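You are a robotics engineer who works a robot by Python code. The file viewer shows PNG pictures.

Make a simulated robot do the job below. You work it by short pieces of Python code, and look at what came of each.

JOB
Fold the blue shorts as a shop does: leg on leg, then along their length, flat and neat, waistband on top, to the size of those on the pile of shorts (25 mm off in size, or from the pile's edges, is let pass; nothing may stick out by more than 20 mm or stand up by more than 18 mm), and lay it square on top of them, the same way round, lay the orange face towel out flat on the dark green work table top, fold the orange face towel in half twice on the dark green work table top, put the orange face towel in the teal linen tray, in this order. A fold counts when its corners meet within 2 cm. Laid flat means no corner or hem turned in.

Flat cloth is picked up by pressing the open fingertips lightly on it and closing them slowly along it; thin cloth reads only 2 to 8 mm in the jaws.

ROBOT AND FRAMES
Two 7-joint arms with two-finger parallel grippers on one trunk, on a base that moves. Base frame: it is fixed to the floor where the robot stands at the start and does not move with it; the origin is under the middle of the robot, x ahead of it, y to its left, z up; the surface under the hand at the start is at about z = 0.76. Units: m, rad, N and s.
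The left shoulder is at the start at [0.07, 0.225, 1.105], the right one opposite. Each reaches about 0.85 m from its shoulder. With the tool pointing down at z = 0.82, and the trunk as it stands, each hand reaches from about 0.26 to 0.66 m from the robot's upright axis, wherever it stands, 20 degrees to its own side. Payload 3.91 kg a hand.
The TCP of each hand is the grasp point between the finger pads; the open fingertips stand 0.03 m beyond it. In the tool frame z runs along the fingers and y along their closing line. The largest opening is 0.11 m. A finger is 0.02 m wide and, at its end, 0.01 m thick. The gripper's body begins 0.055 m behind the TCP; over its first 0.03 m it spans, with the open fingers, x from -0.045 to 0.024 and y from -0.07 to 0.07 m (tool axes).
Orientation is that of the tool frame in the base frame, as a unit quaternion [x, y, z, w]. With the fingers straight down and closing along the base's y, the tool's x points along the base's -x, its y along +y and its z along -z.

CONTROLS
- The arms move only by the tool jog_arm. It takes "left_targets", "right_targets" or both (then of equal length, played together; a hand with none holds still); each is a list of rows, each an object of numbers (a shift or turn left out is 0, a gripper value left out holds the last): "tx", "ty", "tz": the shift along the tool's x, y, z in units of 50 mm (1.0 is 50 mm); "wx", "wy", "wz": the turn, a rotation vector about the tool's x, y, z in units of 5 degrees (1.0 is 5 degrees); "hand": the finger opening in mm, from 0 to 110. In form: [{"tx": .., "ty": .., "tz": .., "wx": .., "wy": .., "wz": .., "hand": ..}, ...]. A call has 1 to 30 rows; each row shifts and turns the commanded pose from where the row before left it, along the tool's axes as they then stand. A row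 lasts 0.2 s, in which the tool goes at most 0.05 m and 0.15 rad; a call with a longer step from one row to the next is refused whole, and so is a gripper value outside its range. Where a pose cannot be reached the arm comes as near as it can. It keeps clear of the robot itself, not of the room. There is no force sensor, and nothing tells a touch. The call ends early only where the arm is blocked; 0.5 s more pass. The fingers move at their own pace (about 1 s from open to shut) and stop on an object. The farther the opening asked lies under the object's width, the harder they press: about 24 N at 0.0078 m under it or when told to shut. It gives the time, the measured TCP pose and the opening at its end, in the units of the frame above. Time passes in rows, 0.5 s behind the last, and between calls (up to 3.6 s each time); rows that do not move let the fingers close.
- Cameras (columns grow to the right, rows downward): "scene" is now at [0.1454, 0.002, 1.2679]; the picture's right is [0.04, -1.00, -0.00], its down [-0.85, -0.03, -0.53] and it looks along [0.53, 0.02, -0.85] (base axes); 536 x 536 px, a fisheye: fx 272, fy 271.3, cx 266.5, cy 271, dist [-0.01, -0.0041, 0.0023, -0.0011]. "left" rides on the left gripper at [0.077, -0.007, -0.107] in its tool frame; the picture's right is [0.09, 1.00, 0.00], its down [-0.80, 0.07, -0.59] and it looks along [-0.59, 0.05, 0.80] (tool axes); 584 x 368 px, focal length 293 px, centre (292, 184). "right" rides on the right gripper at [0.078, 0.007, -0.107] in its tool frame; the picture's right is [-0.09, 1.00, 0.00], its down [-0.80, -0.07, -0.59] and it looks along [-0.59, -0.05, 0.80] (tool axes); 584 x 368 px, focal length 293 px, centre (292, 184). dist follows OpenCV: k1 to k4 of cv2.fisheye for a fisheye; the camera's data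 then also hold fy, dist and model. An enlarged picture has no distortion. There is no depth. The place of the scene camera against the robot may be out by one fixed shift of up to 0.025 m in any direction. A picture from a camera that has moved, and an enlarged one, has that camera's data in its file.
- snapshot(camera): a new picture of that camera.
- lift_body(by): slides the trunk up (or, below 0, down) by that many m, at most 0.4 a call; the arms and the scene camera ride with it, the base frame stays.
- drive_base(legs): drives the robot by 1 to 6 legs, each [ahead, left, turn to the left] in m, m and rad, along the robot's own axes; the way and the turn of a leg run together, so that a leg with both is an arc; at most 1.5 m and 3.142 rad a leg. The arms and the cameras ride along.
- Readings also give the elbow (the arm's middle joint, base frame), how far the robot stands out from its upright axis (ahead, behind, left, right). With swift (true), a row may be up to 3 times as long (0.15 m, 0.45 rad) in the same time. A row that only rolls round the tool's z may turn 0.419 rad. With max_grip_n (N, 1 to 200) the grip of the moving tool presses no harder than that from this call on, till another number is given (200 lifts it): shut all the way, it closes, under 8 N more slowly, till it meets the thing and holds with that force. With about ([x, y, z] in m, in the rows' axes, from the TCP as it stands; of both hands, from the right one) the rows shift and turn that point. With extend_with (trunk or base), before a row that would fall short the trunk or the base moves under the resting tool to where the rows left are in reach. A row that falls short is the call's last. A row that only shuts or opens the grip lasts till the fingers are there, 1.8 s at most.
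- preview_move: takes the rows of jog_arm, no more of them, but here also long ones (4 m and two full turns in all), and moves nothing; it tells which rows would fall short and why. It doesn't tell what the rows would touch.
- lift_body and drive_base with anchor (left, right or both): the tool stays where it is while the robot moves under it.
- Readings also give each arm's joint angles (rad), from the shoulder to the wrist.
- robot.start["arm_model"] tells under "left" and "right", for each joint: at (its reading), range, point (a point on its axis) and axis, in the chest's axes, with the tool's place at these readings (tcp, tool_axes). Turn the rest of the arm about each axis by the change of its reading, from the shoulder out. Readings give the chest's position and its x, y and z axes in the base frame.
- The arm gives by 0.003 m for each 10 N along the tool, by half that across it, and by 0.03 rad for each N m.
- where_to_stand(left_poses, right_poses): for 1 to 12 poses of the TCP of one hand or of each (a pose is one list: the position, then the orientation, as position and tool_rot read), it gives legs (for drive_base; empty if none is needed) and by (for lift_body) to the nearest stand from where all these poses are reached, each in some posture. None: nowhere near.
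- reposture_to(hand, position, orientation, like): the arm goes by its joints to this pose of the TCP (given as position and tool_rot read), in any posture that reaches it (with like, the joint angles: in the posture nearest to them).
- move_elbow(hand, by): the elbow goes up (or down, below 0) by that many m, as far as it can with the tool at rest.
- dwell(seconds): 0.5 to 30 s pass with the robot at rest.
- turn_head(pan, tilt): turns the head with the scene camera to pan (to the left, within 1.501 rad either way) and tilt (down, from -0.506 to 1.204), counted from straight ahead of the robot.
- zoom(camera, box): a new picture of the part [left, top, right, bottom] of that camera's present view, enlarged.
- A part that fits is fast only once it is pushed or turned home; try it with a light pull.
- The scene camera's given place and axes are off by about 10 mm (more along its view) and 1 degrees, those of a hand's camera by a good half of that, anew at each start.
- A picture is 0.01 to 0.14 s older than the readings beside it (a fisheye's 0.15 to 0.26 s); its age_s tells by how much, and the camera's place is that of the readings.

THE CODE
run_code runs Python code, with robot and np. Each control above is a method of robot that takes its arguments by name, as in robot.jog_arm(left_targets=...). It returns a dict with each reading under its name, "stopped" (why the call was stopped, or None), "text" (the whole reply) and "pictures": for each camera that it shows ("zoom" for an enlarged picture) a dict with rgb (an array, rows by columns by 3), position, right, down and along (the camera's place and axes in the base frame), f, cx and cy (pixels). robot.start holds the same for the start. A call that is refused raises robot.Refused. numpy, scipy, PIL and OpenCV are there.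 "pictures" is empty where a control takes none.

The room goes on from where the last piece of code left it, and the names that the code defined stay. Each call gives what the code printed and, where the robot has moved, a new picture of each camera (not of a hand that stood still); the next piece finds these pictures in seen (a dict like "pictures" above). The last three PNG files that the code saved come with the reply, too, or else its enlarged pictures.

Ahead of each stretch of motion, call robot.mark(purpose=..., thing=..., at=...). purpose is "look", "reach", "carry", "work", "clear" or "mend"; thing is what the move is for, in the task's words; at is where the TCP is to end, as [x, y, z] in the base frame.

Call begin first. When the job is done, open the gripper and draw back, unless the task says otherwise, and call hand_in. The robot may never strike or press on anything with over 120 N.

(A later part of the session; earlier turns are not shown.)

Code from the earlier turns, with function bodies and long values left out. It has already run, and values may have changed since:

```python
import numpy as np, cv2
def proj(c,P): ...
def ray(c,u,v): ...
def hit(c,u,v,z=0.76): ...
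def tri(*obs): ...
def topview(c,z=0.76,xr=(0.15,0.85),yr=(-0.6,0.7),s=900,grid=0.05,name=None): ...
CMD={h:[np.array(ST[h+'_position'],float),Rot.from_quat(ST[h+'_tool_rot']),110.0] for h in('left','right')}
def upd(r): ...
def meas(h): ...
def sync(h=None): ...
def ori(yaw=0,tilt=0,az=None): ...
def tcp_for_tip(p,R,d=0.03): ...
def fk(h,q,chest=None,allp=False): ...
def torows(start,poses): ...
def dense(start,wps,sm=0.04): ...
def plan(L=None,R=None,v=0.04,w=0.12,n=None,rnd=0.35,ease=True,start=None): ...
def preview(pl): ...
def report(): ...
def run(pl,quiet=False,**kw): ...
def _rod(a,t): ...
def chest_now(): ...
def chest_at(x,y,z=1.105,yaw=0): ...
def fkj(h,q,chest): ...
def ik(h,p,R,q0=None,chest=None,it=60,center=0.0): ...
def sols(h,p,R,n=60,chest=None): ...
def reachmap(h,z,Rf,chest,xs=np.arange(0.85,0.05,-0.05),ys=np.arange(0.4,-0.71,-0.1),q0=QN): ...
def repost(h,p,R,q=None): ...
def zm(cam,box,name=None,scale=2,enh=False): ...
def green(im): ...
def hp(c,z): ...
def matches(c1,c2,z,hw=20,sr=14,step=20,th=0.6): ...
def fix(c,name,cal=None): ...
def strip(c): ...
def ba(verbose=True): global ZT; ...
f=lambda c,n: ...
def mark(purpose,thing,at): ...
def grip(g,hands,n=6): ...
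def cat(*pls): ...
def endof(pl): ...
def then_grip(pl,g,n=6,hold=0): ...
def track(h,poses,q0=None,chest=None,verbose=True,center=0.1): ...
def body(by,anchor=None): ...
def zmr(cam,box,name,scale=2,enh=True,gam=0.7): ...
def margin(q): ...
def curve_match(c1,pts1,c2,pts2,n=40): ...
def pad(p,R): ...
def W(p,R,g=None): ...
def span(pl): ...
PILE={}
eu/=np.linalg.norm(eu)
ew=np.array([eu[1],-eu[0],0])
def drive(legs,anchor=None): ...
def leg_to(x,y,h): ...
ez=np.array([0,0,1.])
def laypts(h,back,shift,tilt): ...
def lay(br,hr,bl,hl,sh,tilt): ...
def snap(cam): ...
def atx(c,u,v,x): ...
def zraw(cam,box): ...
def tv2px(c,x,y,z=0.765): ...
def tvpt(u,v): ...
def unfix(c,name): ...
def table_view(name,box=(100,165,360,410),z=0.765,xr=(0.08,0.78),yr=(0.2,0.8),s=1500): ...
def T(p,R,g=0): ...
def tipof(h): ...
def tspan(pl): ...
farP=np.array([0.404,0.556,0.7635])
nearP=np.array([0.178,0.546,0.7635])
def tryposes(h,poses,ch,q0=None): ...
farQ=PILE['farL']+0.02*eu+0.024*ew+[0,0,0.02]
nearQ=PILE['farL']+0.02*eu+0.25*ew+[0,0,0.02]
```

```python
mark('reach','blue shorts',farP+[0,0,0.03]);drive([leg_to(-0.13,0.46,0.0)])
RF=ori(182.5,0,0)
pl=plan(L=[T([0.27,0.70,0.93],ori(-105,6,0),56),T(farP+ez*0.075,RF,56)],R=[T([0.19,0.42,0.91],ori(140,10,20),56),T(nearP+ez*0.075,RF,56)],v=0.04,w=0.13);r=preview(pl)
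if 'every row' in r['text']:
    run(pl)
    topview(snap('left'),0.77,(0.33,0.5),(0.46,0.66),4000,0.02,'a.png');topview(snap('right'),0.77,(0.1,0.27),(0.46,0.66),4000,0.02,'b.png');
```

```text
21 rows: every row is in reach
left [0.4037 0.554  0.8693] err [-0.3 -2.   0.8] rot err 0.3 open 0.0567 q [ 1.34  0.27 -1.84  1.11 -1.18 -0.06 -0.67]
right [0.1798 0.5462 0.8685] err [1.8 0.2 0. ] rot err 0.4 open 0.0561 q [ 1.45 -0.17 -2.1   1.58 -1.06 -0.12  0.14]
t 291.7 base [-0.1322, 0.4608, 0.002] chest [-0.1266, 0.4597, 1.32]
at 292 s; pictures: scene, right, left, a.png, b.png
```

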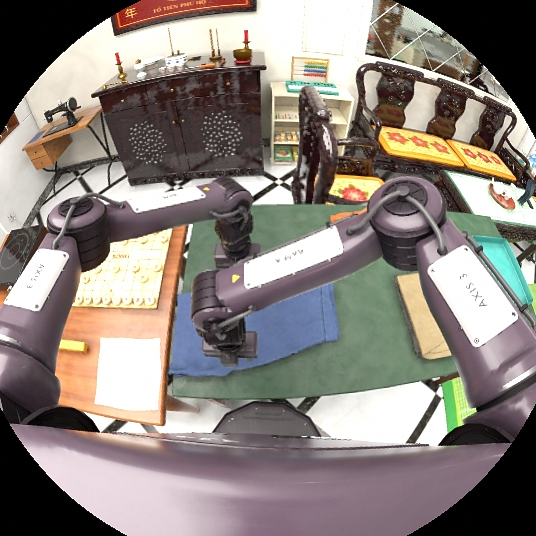

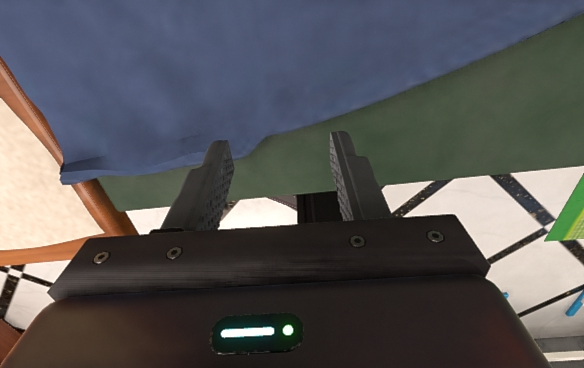

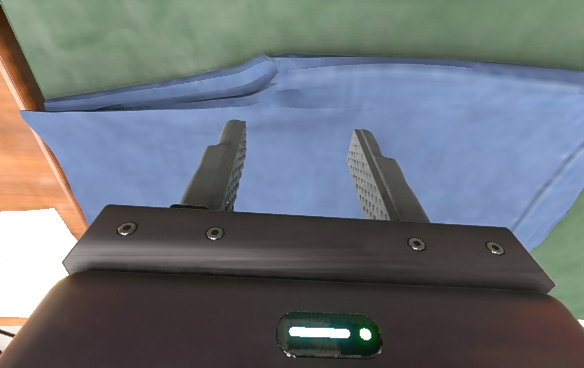

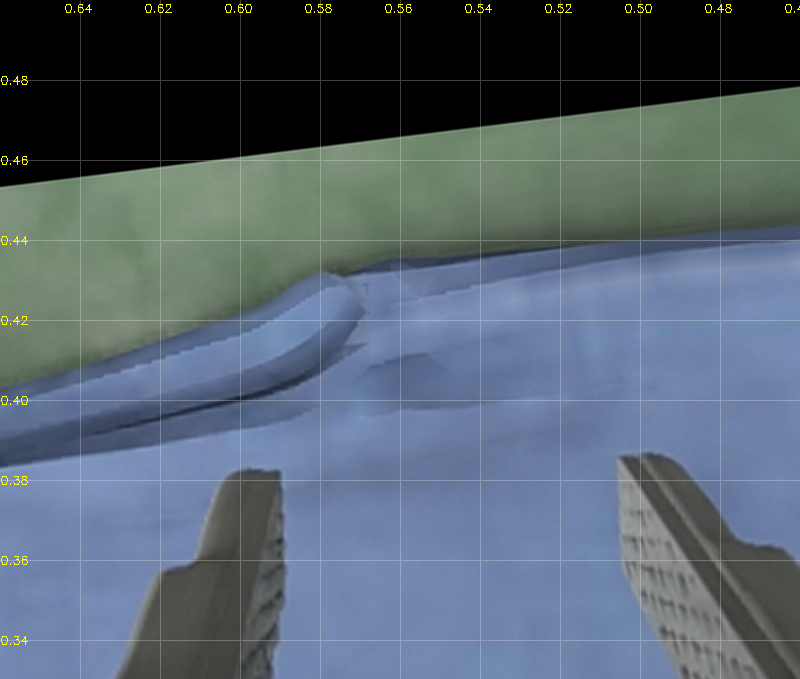

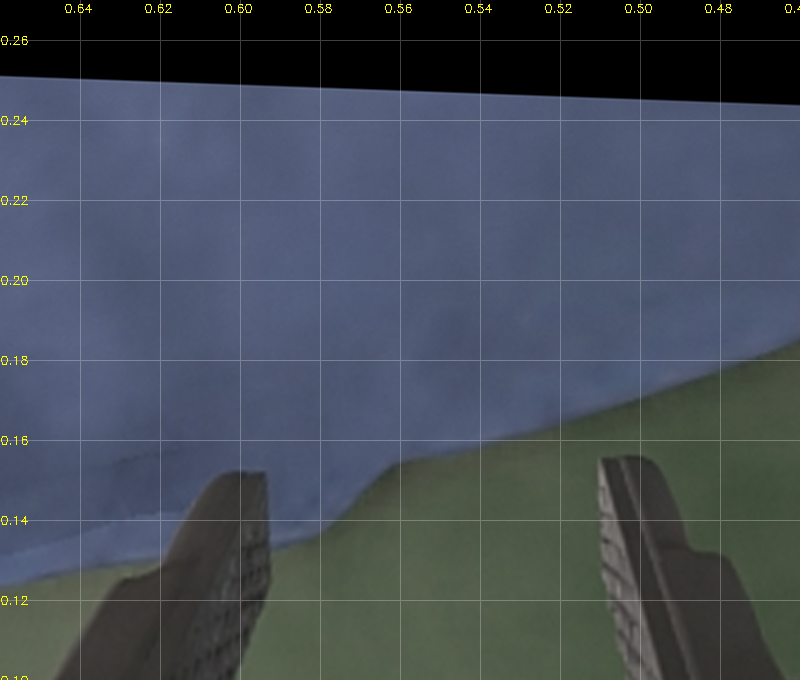

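```python
sync();farP=np.array([0.401,0.556,0.7635]);nearP=np.array([0.183,0.546,0.7635])
pl=plan(L=[T(farP+ez*0.025,RF,58),T(farP,RF,58)],R=[T(nearP+ez*0.025,RF,58),T(nearP,RF,58)],v=[0.025,0.01]);r=preview(pl)
if 'every row' in r['text']:
    run(pl);run(then_grip(grip(54,['left','right'],1),0,10,2))
    sync();mark('work','blue shorts',CMD['left'][0]+ez*0.04)
    run(plan(L=[(CMD['left'][0]+ez*0.04,RF,0)],R=[(CMD['right'][0]+ez*0.04,RF,0)],v=0.015))
    a=zmr('left',[130,20,470,215],'a.png',gam=0.9);b=zmr('scene',[165,300,345,400],'b.png',gam=0.8);c=zmr('right',[130,20,470,215],'c.png',gam=0.8)
```

```text
6 rows: every row is in reach
left [0.4007 0.5552 0.7942] err [-0.3 -0.8  0.7] rot err 0.1 open 0.0576 q [ 1.2   0.18 -1.9   0.89 -1.04 -0.05 -0.76]
right [0.1839 0.5466 0.7944] err [0.9 0.6 0.9] rot err 0.4 open 0.0577 q [ 1.23 -0.17 -2.14  1.35 -1.01 -0.24 -0.05]
t 293.5 base [-0.1322, 0.4608, 0.002] chest [-0.1276, 0.4604, 1.3197]
left [0.4013 0.5541 0.7965] err [ 0.3 -1.9  3. ] rot err 0.4 open 0.0079 q [ 1.2   0.18 -1.9   0.9  -1.04 -0.05 -0.76]
right [0.1843 0.5462 0.7943] err [1.3 0.2 0.8] rot err 0.4 open 0.0037 q [ 1.23 -0.18 -2.14  1.35 -1.01 -0.24 -0.05]
t 303.3 base [-0.1322, 0.4608, 0.002] chest [-0.128, 0.4599, 1.3196]
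left [0.3993 0.5558 0.8324] err [-2.   1.7 -4.1] rot err 0.5 open 0.0051 q [ 1.27  0.24 -1.86  1.03 -1.12 -0.08 -0.7 ]
right [0.1841 0.5466 0.834 ] err [-0.2  0.4 -0.3] rot err 0.4 open 0.0037 q [ 1.3  -0.14 -2.07  1.47 -1.09 -0.22  0.01]
t 304.8 base [-0.1322, 0.4608, 0.002] chest [-0.1279, 0.4599, 1.3185]
at 305 s; pictures: scene, right, left, a.png, b.png, c.png
```

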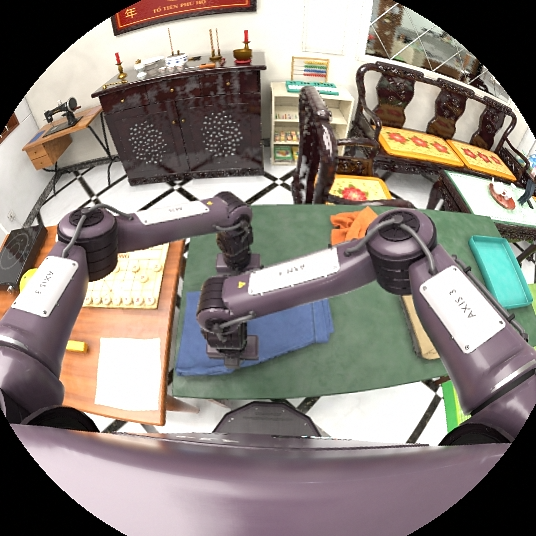

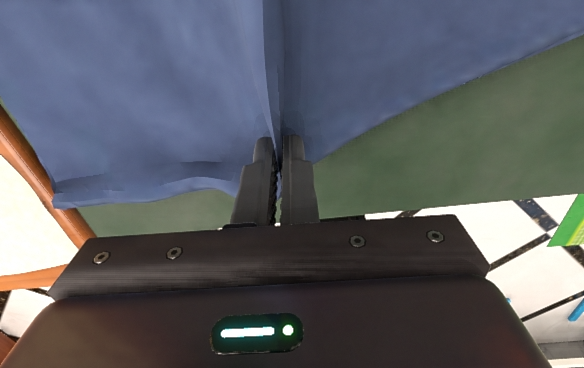

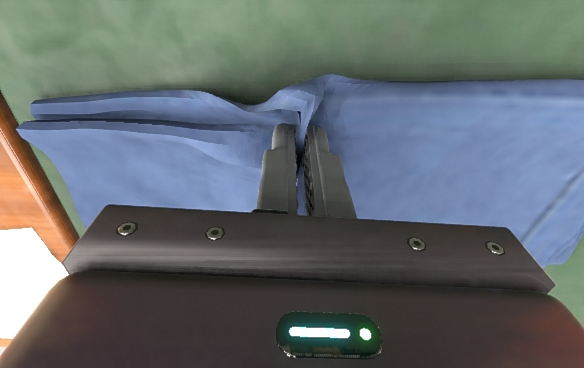

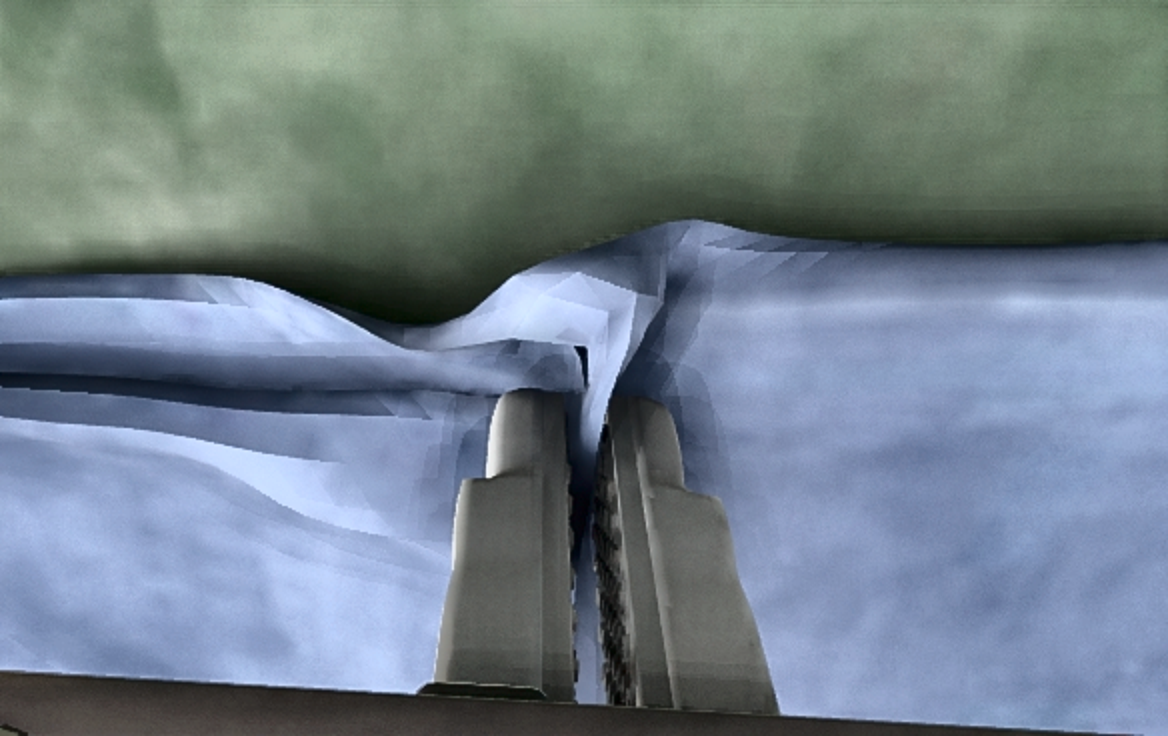

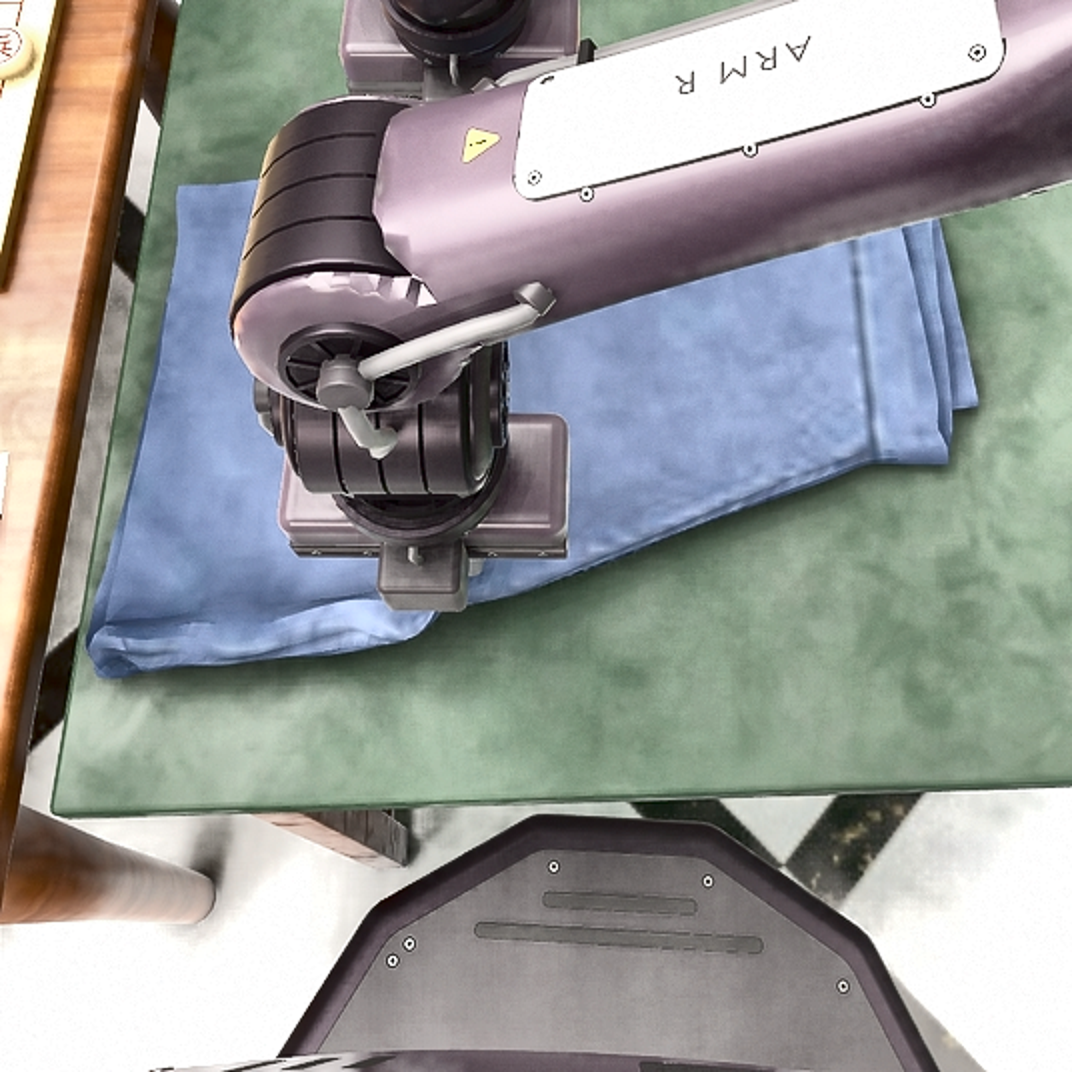

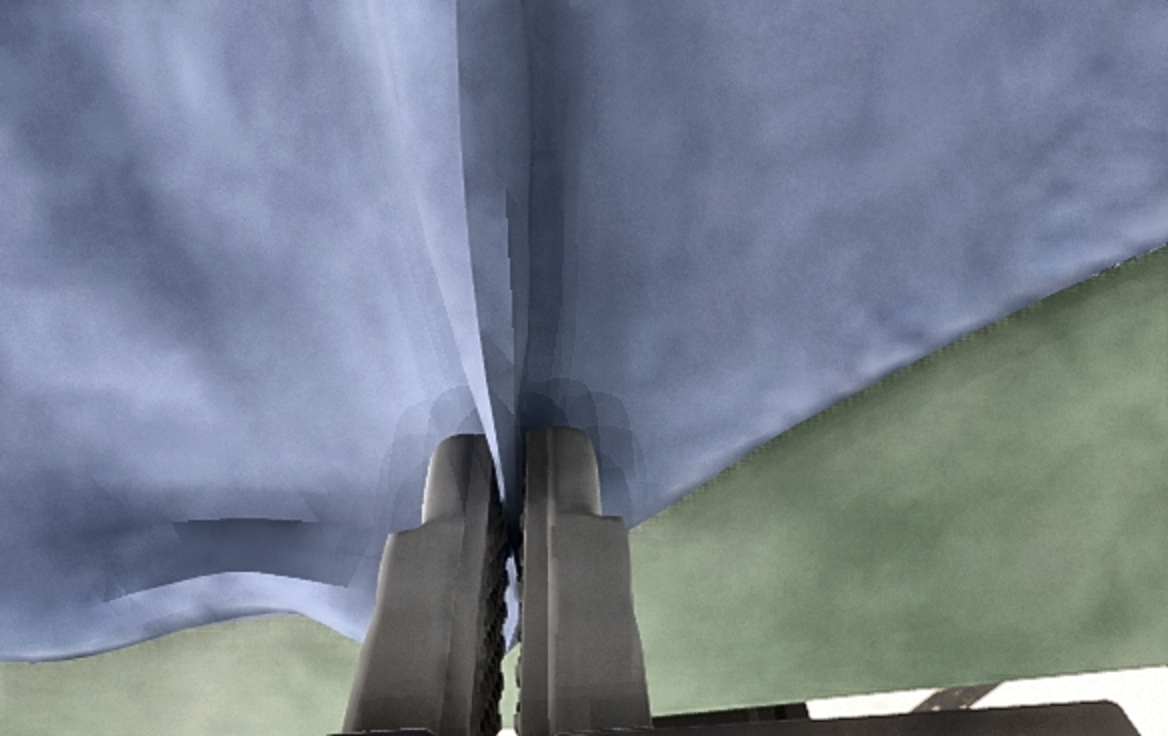

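```python
tvc=table_view('a.png',(160,270,350,400),0.768,xr=(0.08,0.52),yr=(0.22,0.78),s=2000)
topview(snap('left'),0.768,(0.25,0.5),(0.25,0.78),2000,0.05,'b.png');topview(snap('right'),0.768,(0.08,0.3),(0.25,0.78),2000,0.05,'c.png');
```

```text
at 305 s; pictures: a.png, b.png, c.png
```

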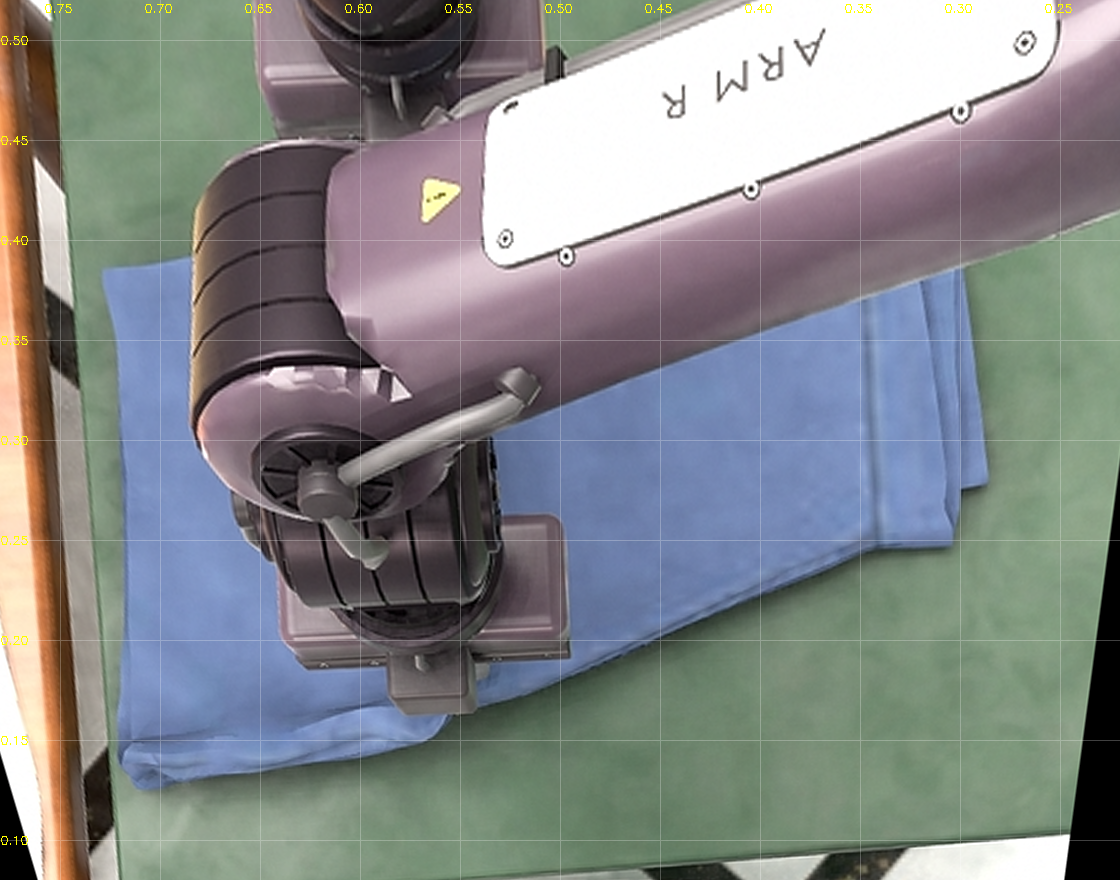

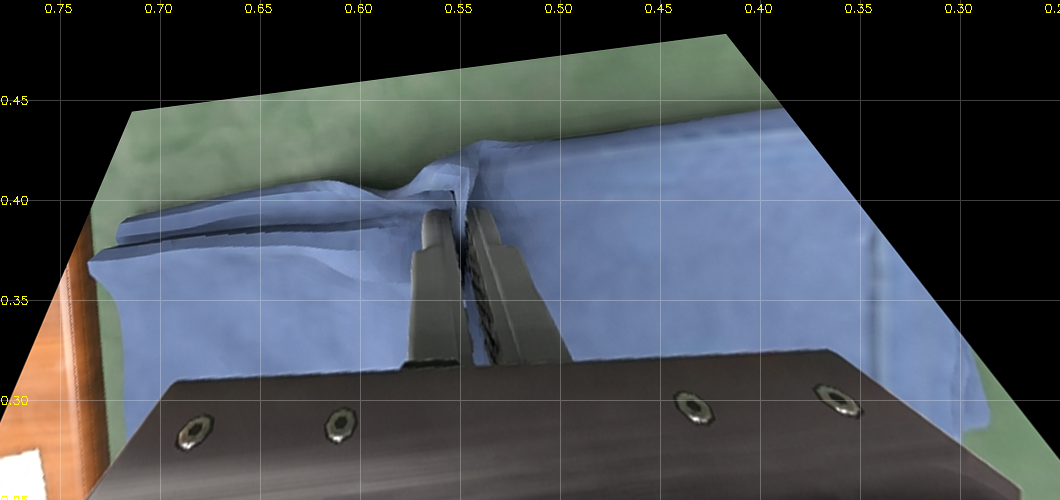

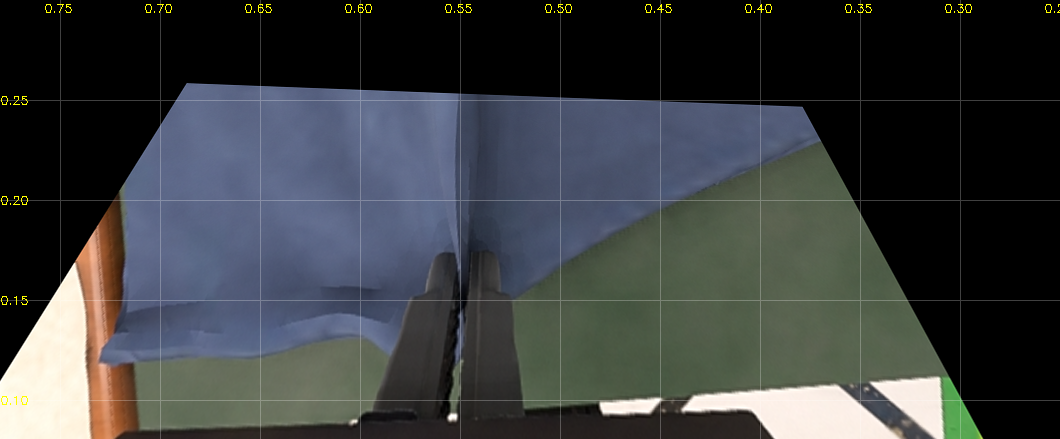

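```python
sync();tl,tr=tipof('left'),tipof('right')
fl=np.array([tl[0]+0.016,0.556,0.766]);nr=np.array([tr[0]+0.018,0.546,0.765])
pl=plan(L=[T([fl[0]+0.004,fl[1],tl[2]],RF),T(fl,RF)],R=[T([nr[0]+0.004,nr[1],tr[2]],RF),T(nr,RF)],v=0.012)
mark('mend','blue shorts',fl+ez*0.03);run(then_grip(pl,72,10,1))
sync();run(plan(L=[(CMD['left'][0]+ez*0.03,RF,72)],R=[(CMD['right'][0]+ez*0.03,RF,72)],v=0.015))
tvc=table_view('a.png',(160,270,350,400),0.768,xr=(0.08,0.52),yr=(0.22,0.78),s=2000)
b=zmr('left',[0,20,584,260],'b.png',gam=0.9);c=zmr('right',[30,20,560,260],'c.png',gam=0.8)
```

```text
left [0.4178 0.5567 0.7984] err [2.5 0.7 2.4] rot err 0.5 open 0.0721 q [ 1.2   0.13 -1.9   0.79 -1.05 -0.01 -0.82]
right [0.2015 0.5455 0.7949] err [-0.5 -0.5 -0.1] rot err 0.5 open 0.0713 q [ 1.23 -0.16 -2.13  1.31 -1.   -0.22 -0.1 ]
t 309.0 base [-0.1322, 0.4608, 0.002] chest [-0.1284, 0.4598, 1.3185]
left [0.419  0.5557 0.8267] err [ 1.2 -1.  -1.7] rot err 0.3 open 0.0722 q [ 1.26  0.18 -1.87  0.89 -1.11 -0.03 -0.77]
right [0.2012 0.546  0.8235] err [-0.3  0.5 -1.4] rot err 0.4 open 0.0717 q [ 1.28 -0.13 -2.07  1.4  -1.06 -0.2  -0.06]
t 310.2 base [-0.1322, 0.4608, 0.002] chest [-0.1278, 0.4599, 1.3185]
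at 310 s; pictures: scene, right, left, a.png, b.png, c.png
```

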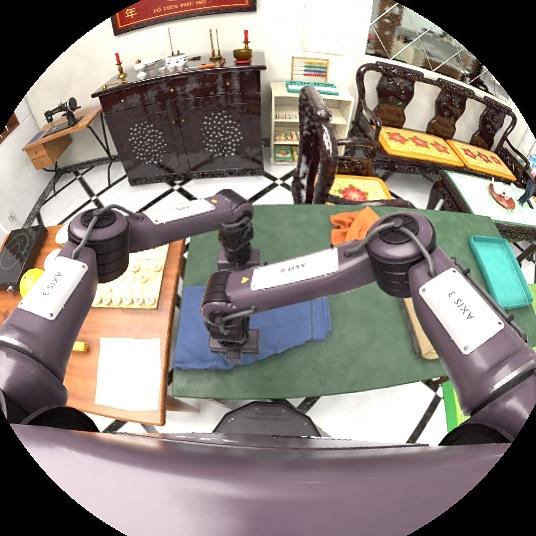

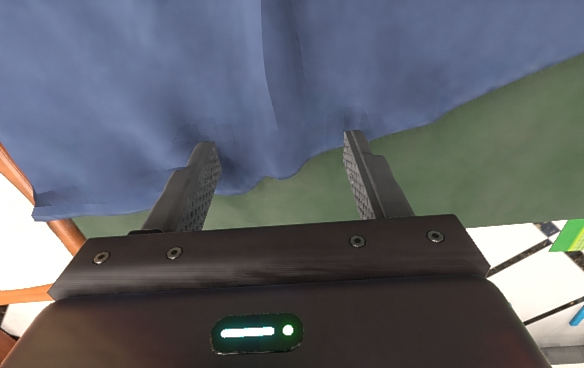

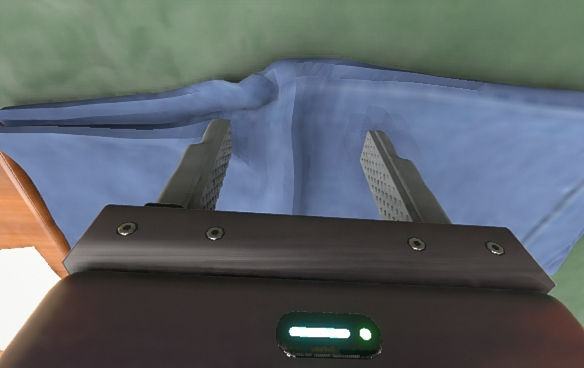

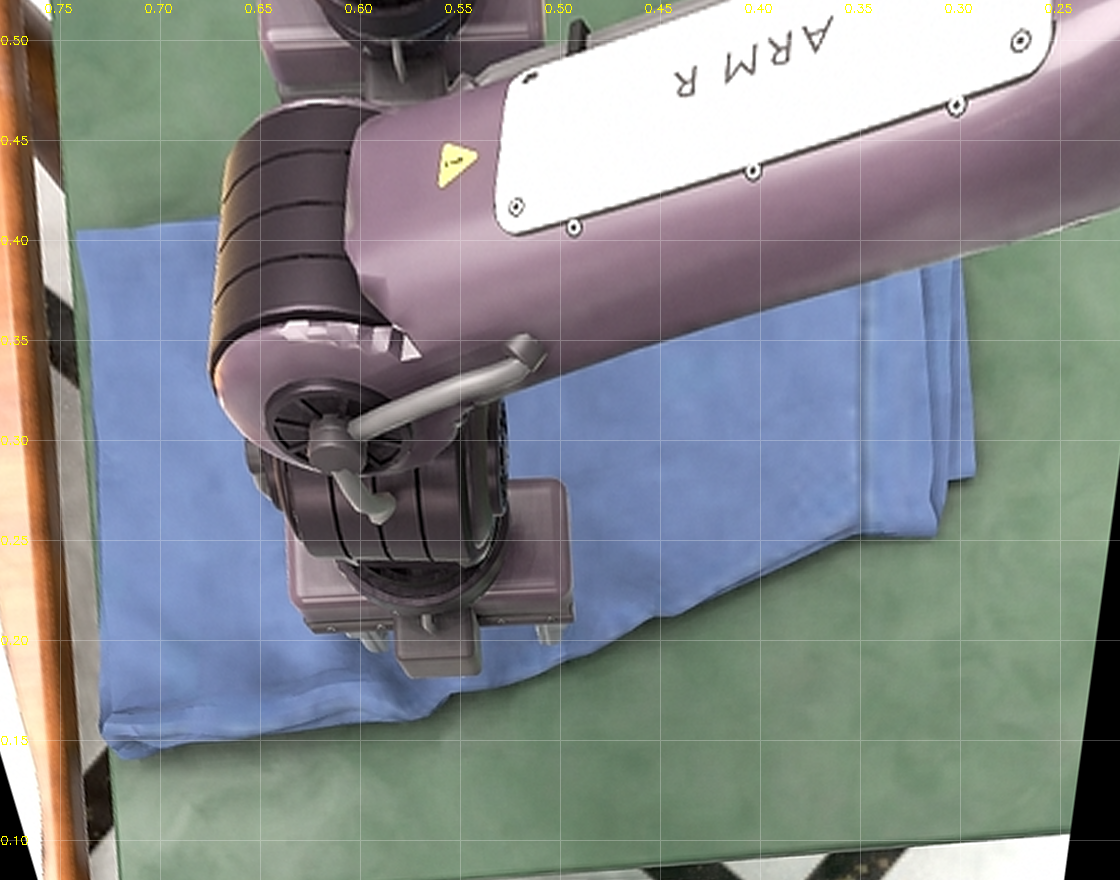

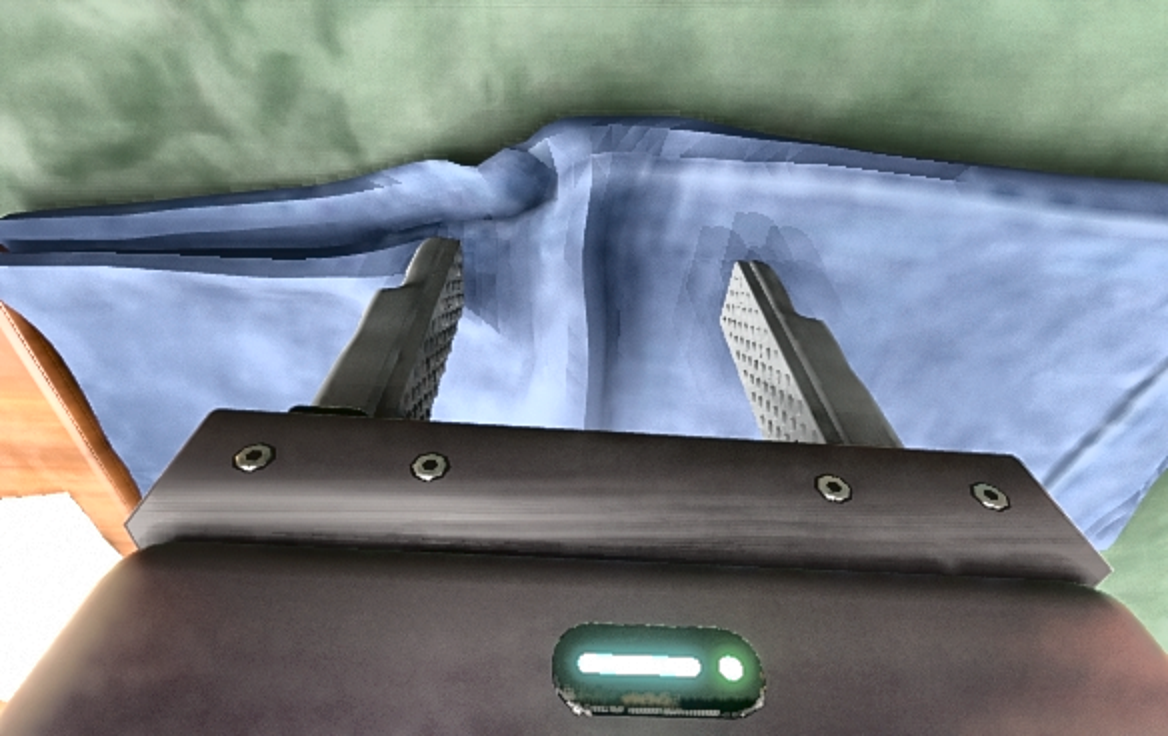

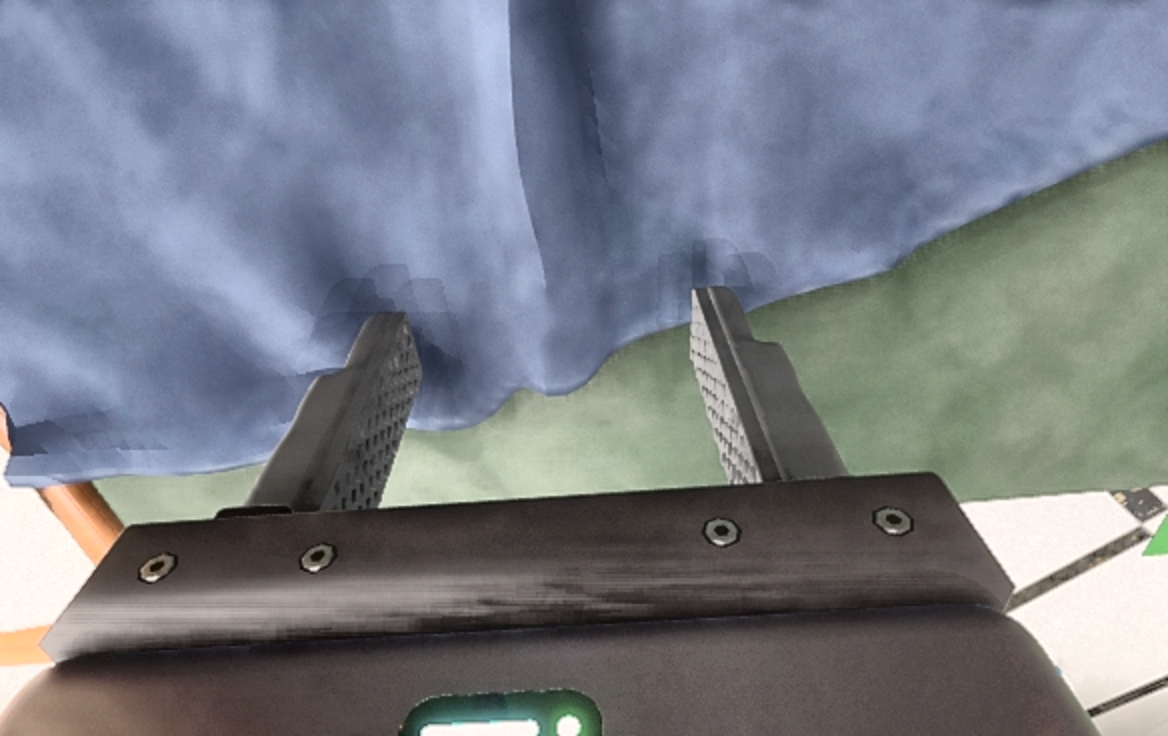

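```python
report()
import inspect
c=snap('scene'); cl=snap('left'); cr=snap('right')
from PIL import Image
Image.fromarray(c['rgb']).resize((1072,1072)).save('s.png')
Image.fromarray(cl['rgb']).resize((1168,736)).save('l.png')
Image.fromarray(cr['rgb']).resize((1168,736)).save('r.png')
```

```text
left [0.419  0.5557 0.8267] err [ 1.2 -1.  -1.7] rot err 0.3 open 0.0722 q [ 1.26  0.18 -1.87  0.89 -1.11 -0.03 -0.77]
right [0.2012 0.546  0.8235] err [-0.3  0.5 -1.4] rot err 0.4 open 0.0717 q [ 1.28 -0.13 -2.07  1.4  -1.06 -0.2  -0.06]
t 310.2 base [-0.1322, 0.4608, 0.002] chest [-0.1278, 0.4599, 1.3185]
at 310 s; pictures: s.png, l.png, r.png
```

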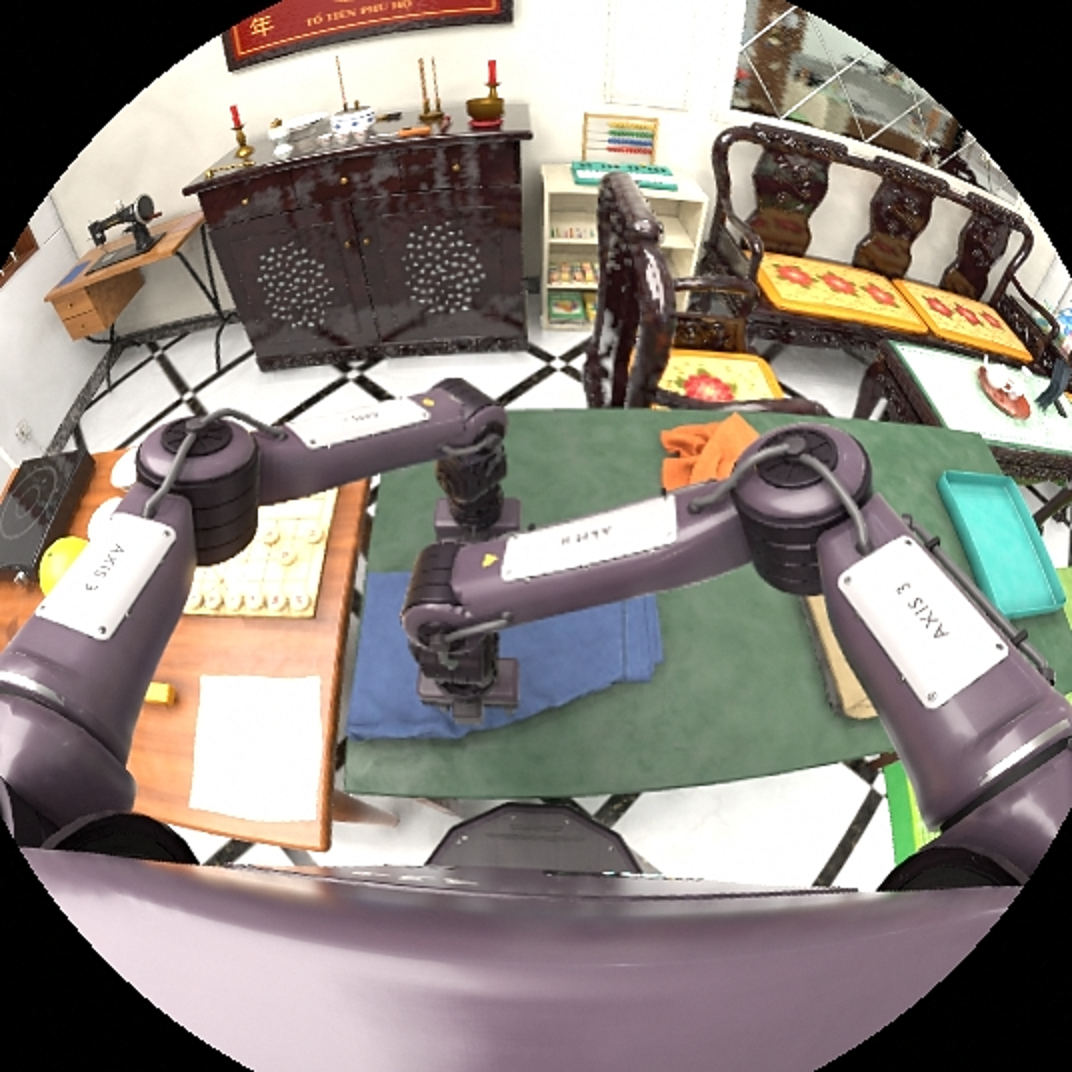

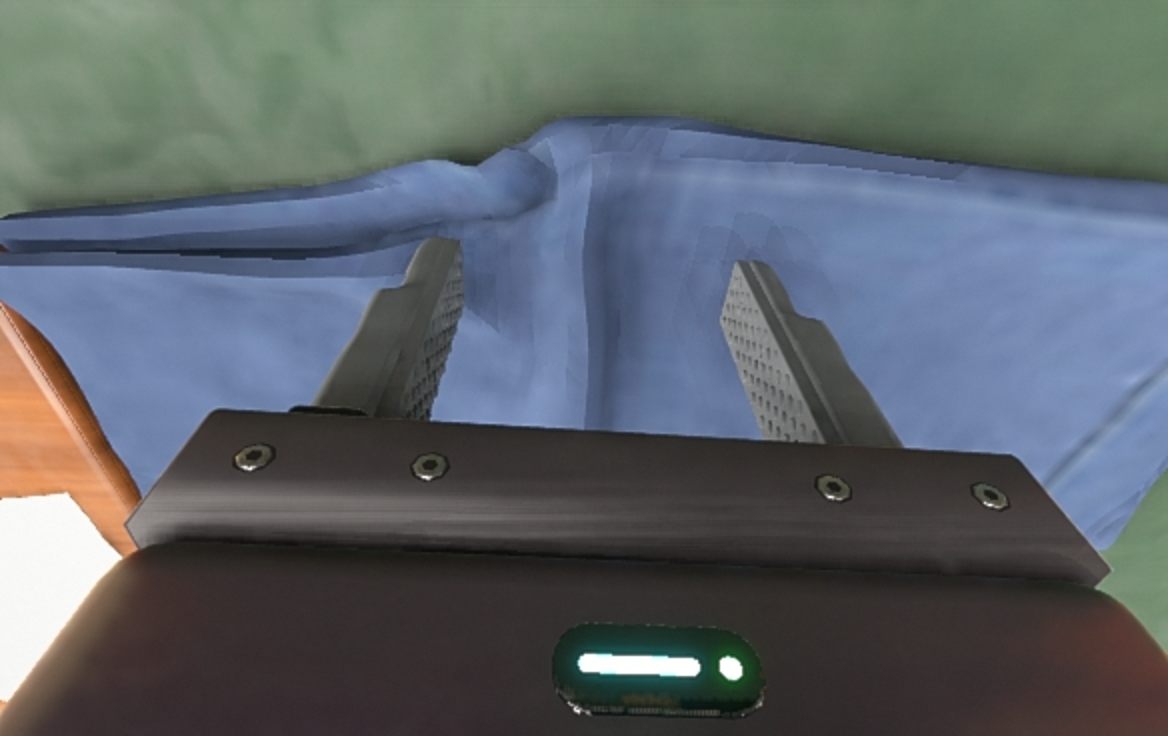

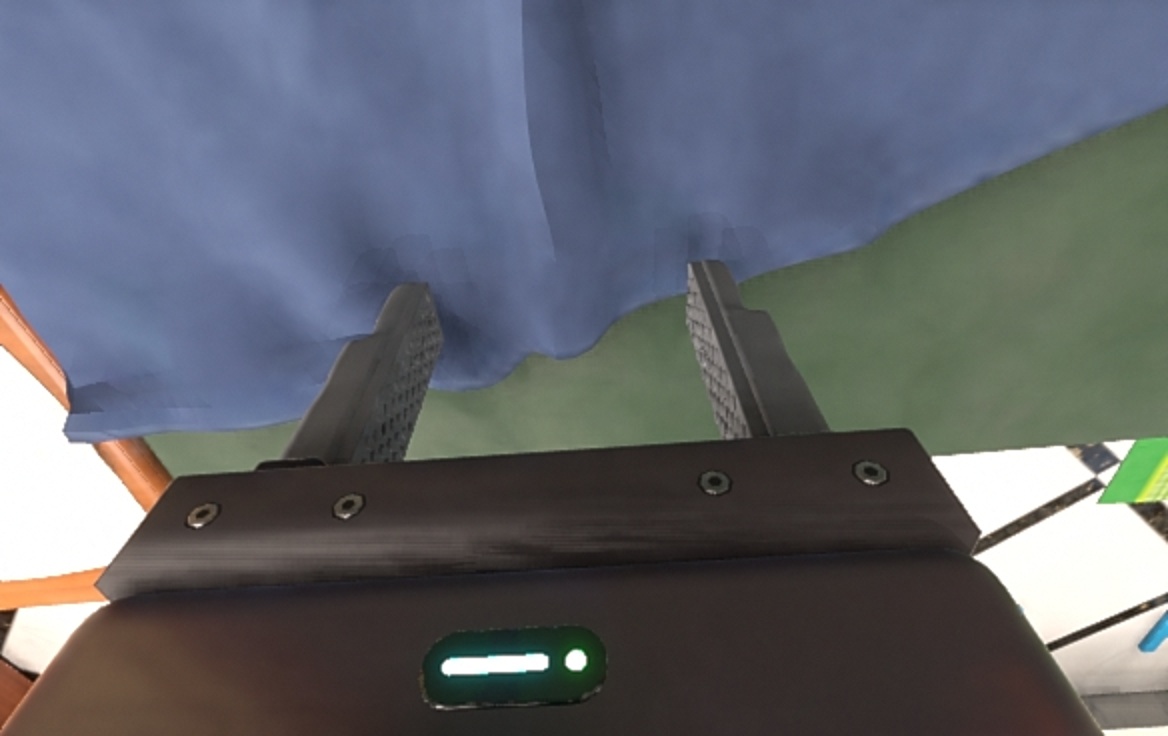

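```python
z1=zmr('scene',(270,270,360,360),'z1.png')
table_view('tv.png')
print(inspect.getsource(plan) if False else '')
```

```text
at 310 s; pictures: z1.png, tv.png
```

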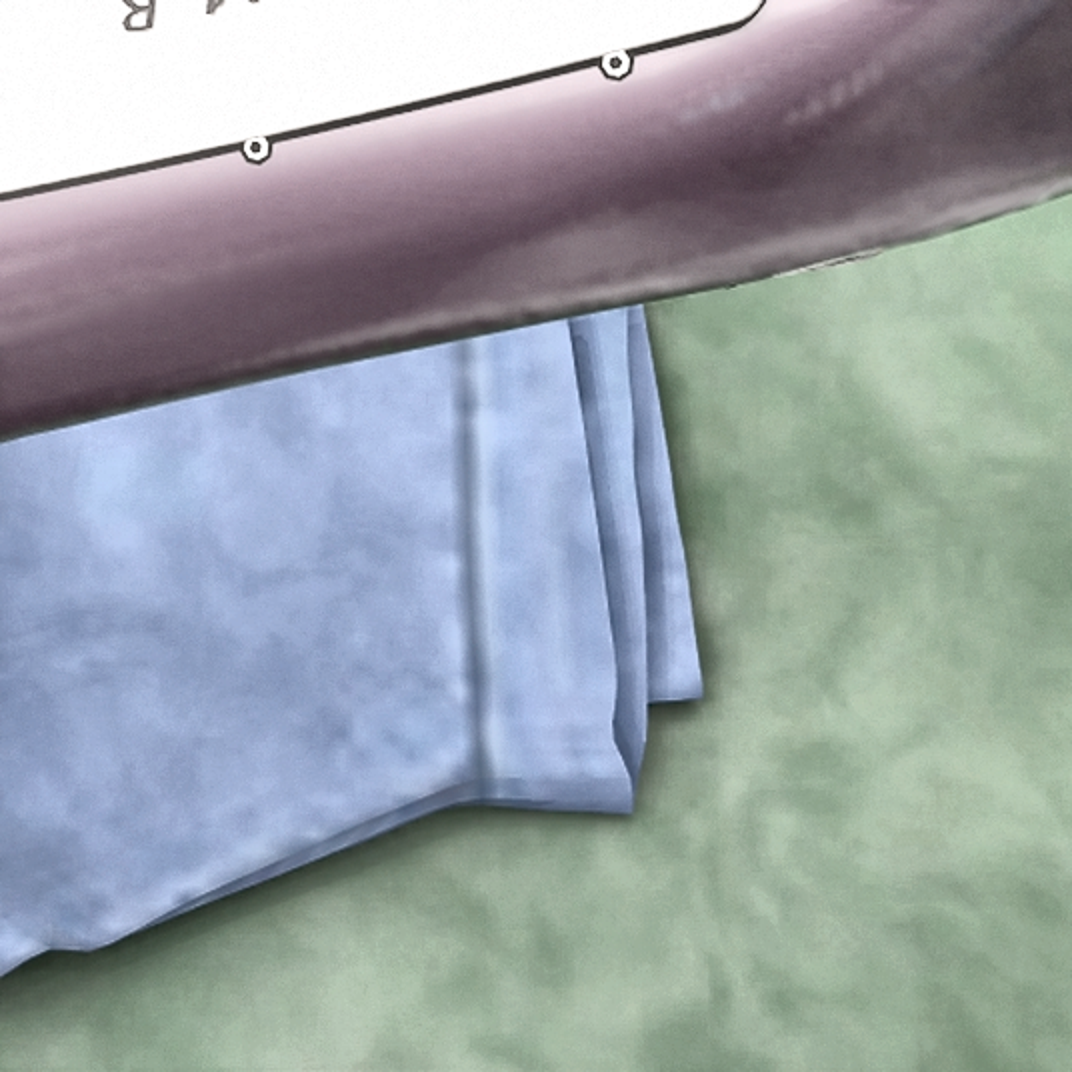

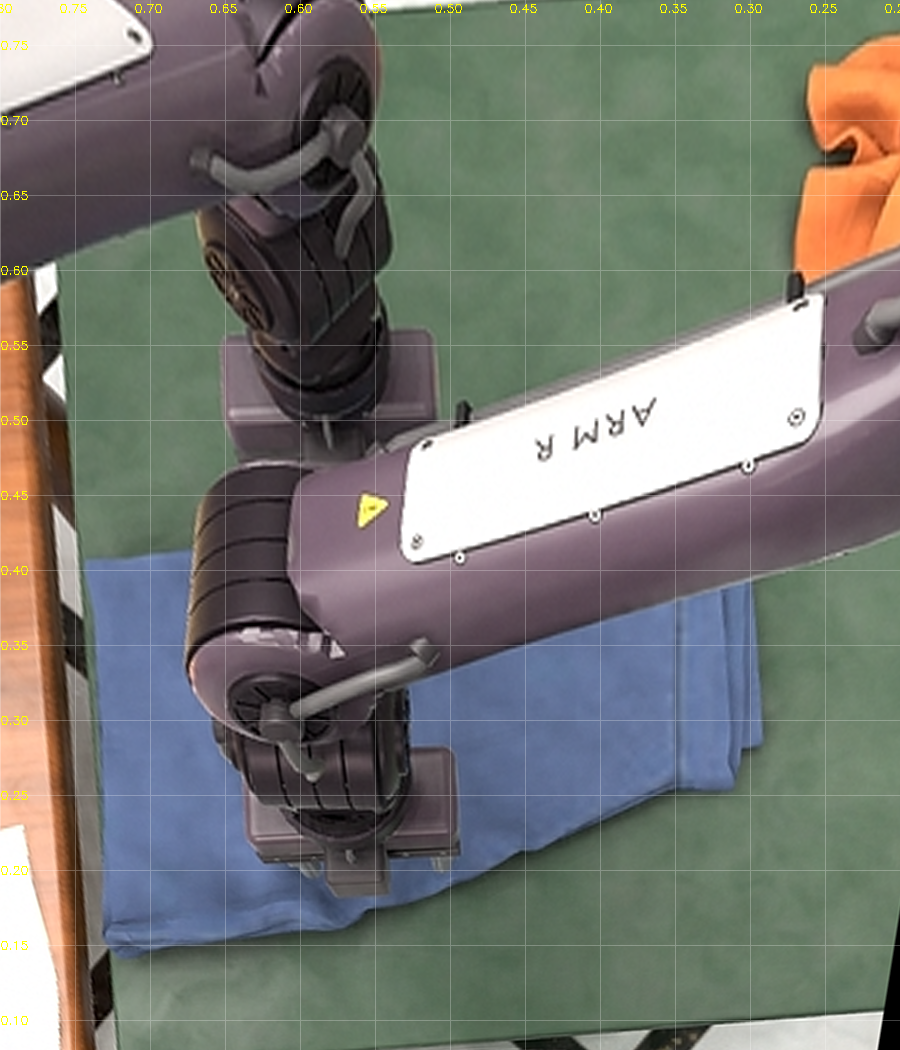

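```python
z2=zmr('scene',(165,300,255,390),'z2.png')
z3=zmr('right',(0,130,180,260),'z3.png')
z4=zmr('left',(0,40,320,200),'z4.png')
```

```text
at 310 s; pictures: z2.png, z3.png, z4.png
```

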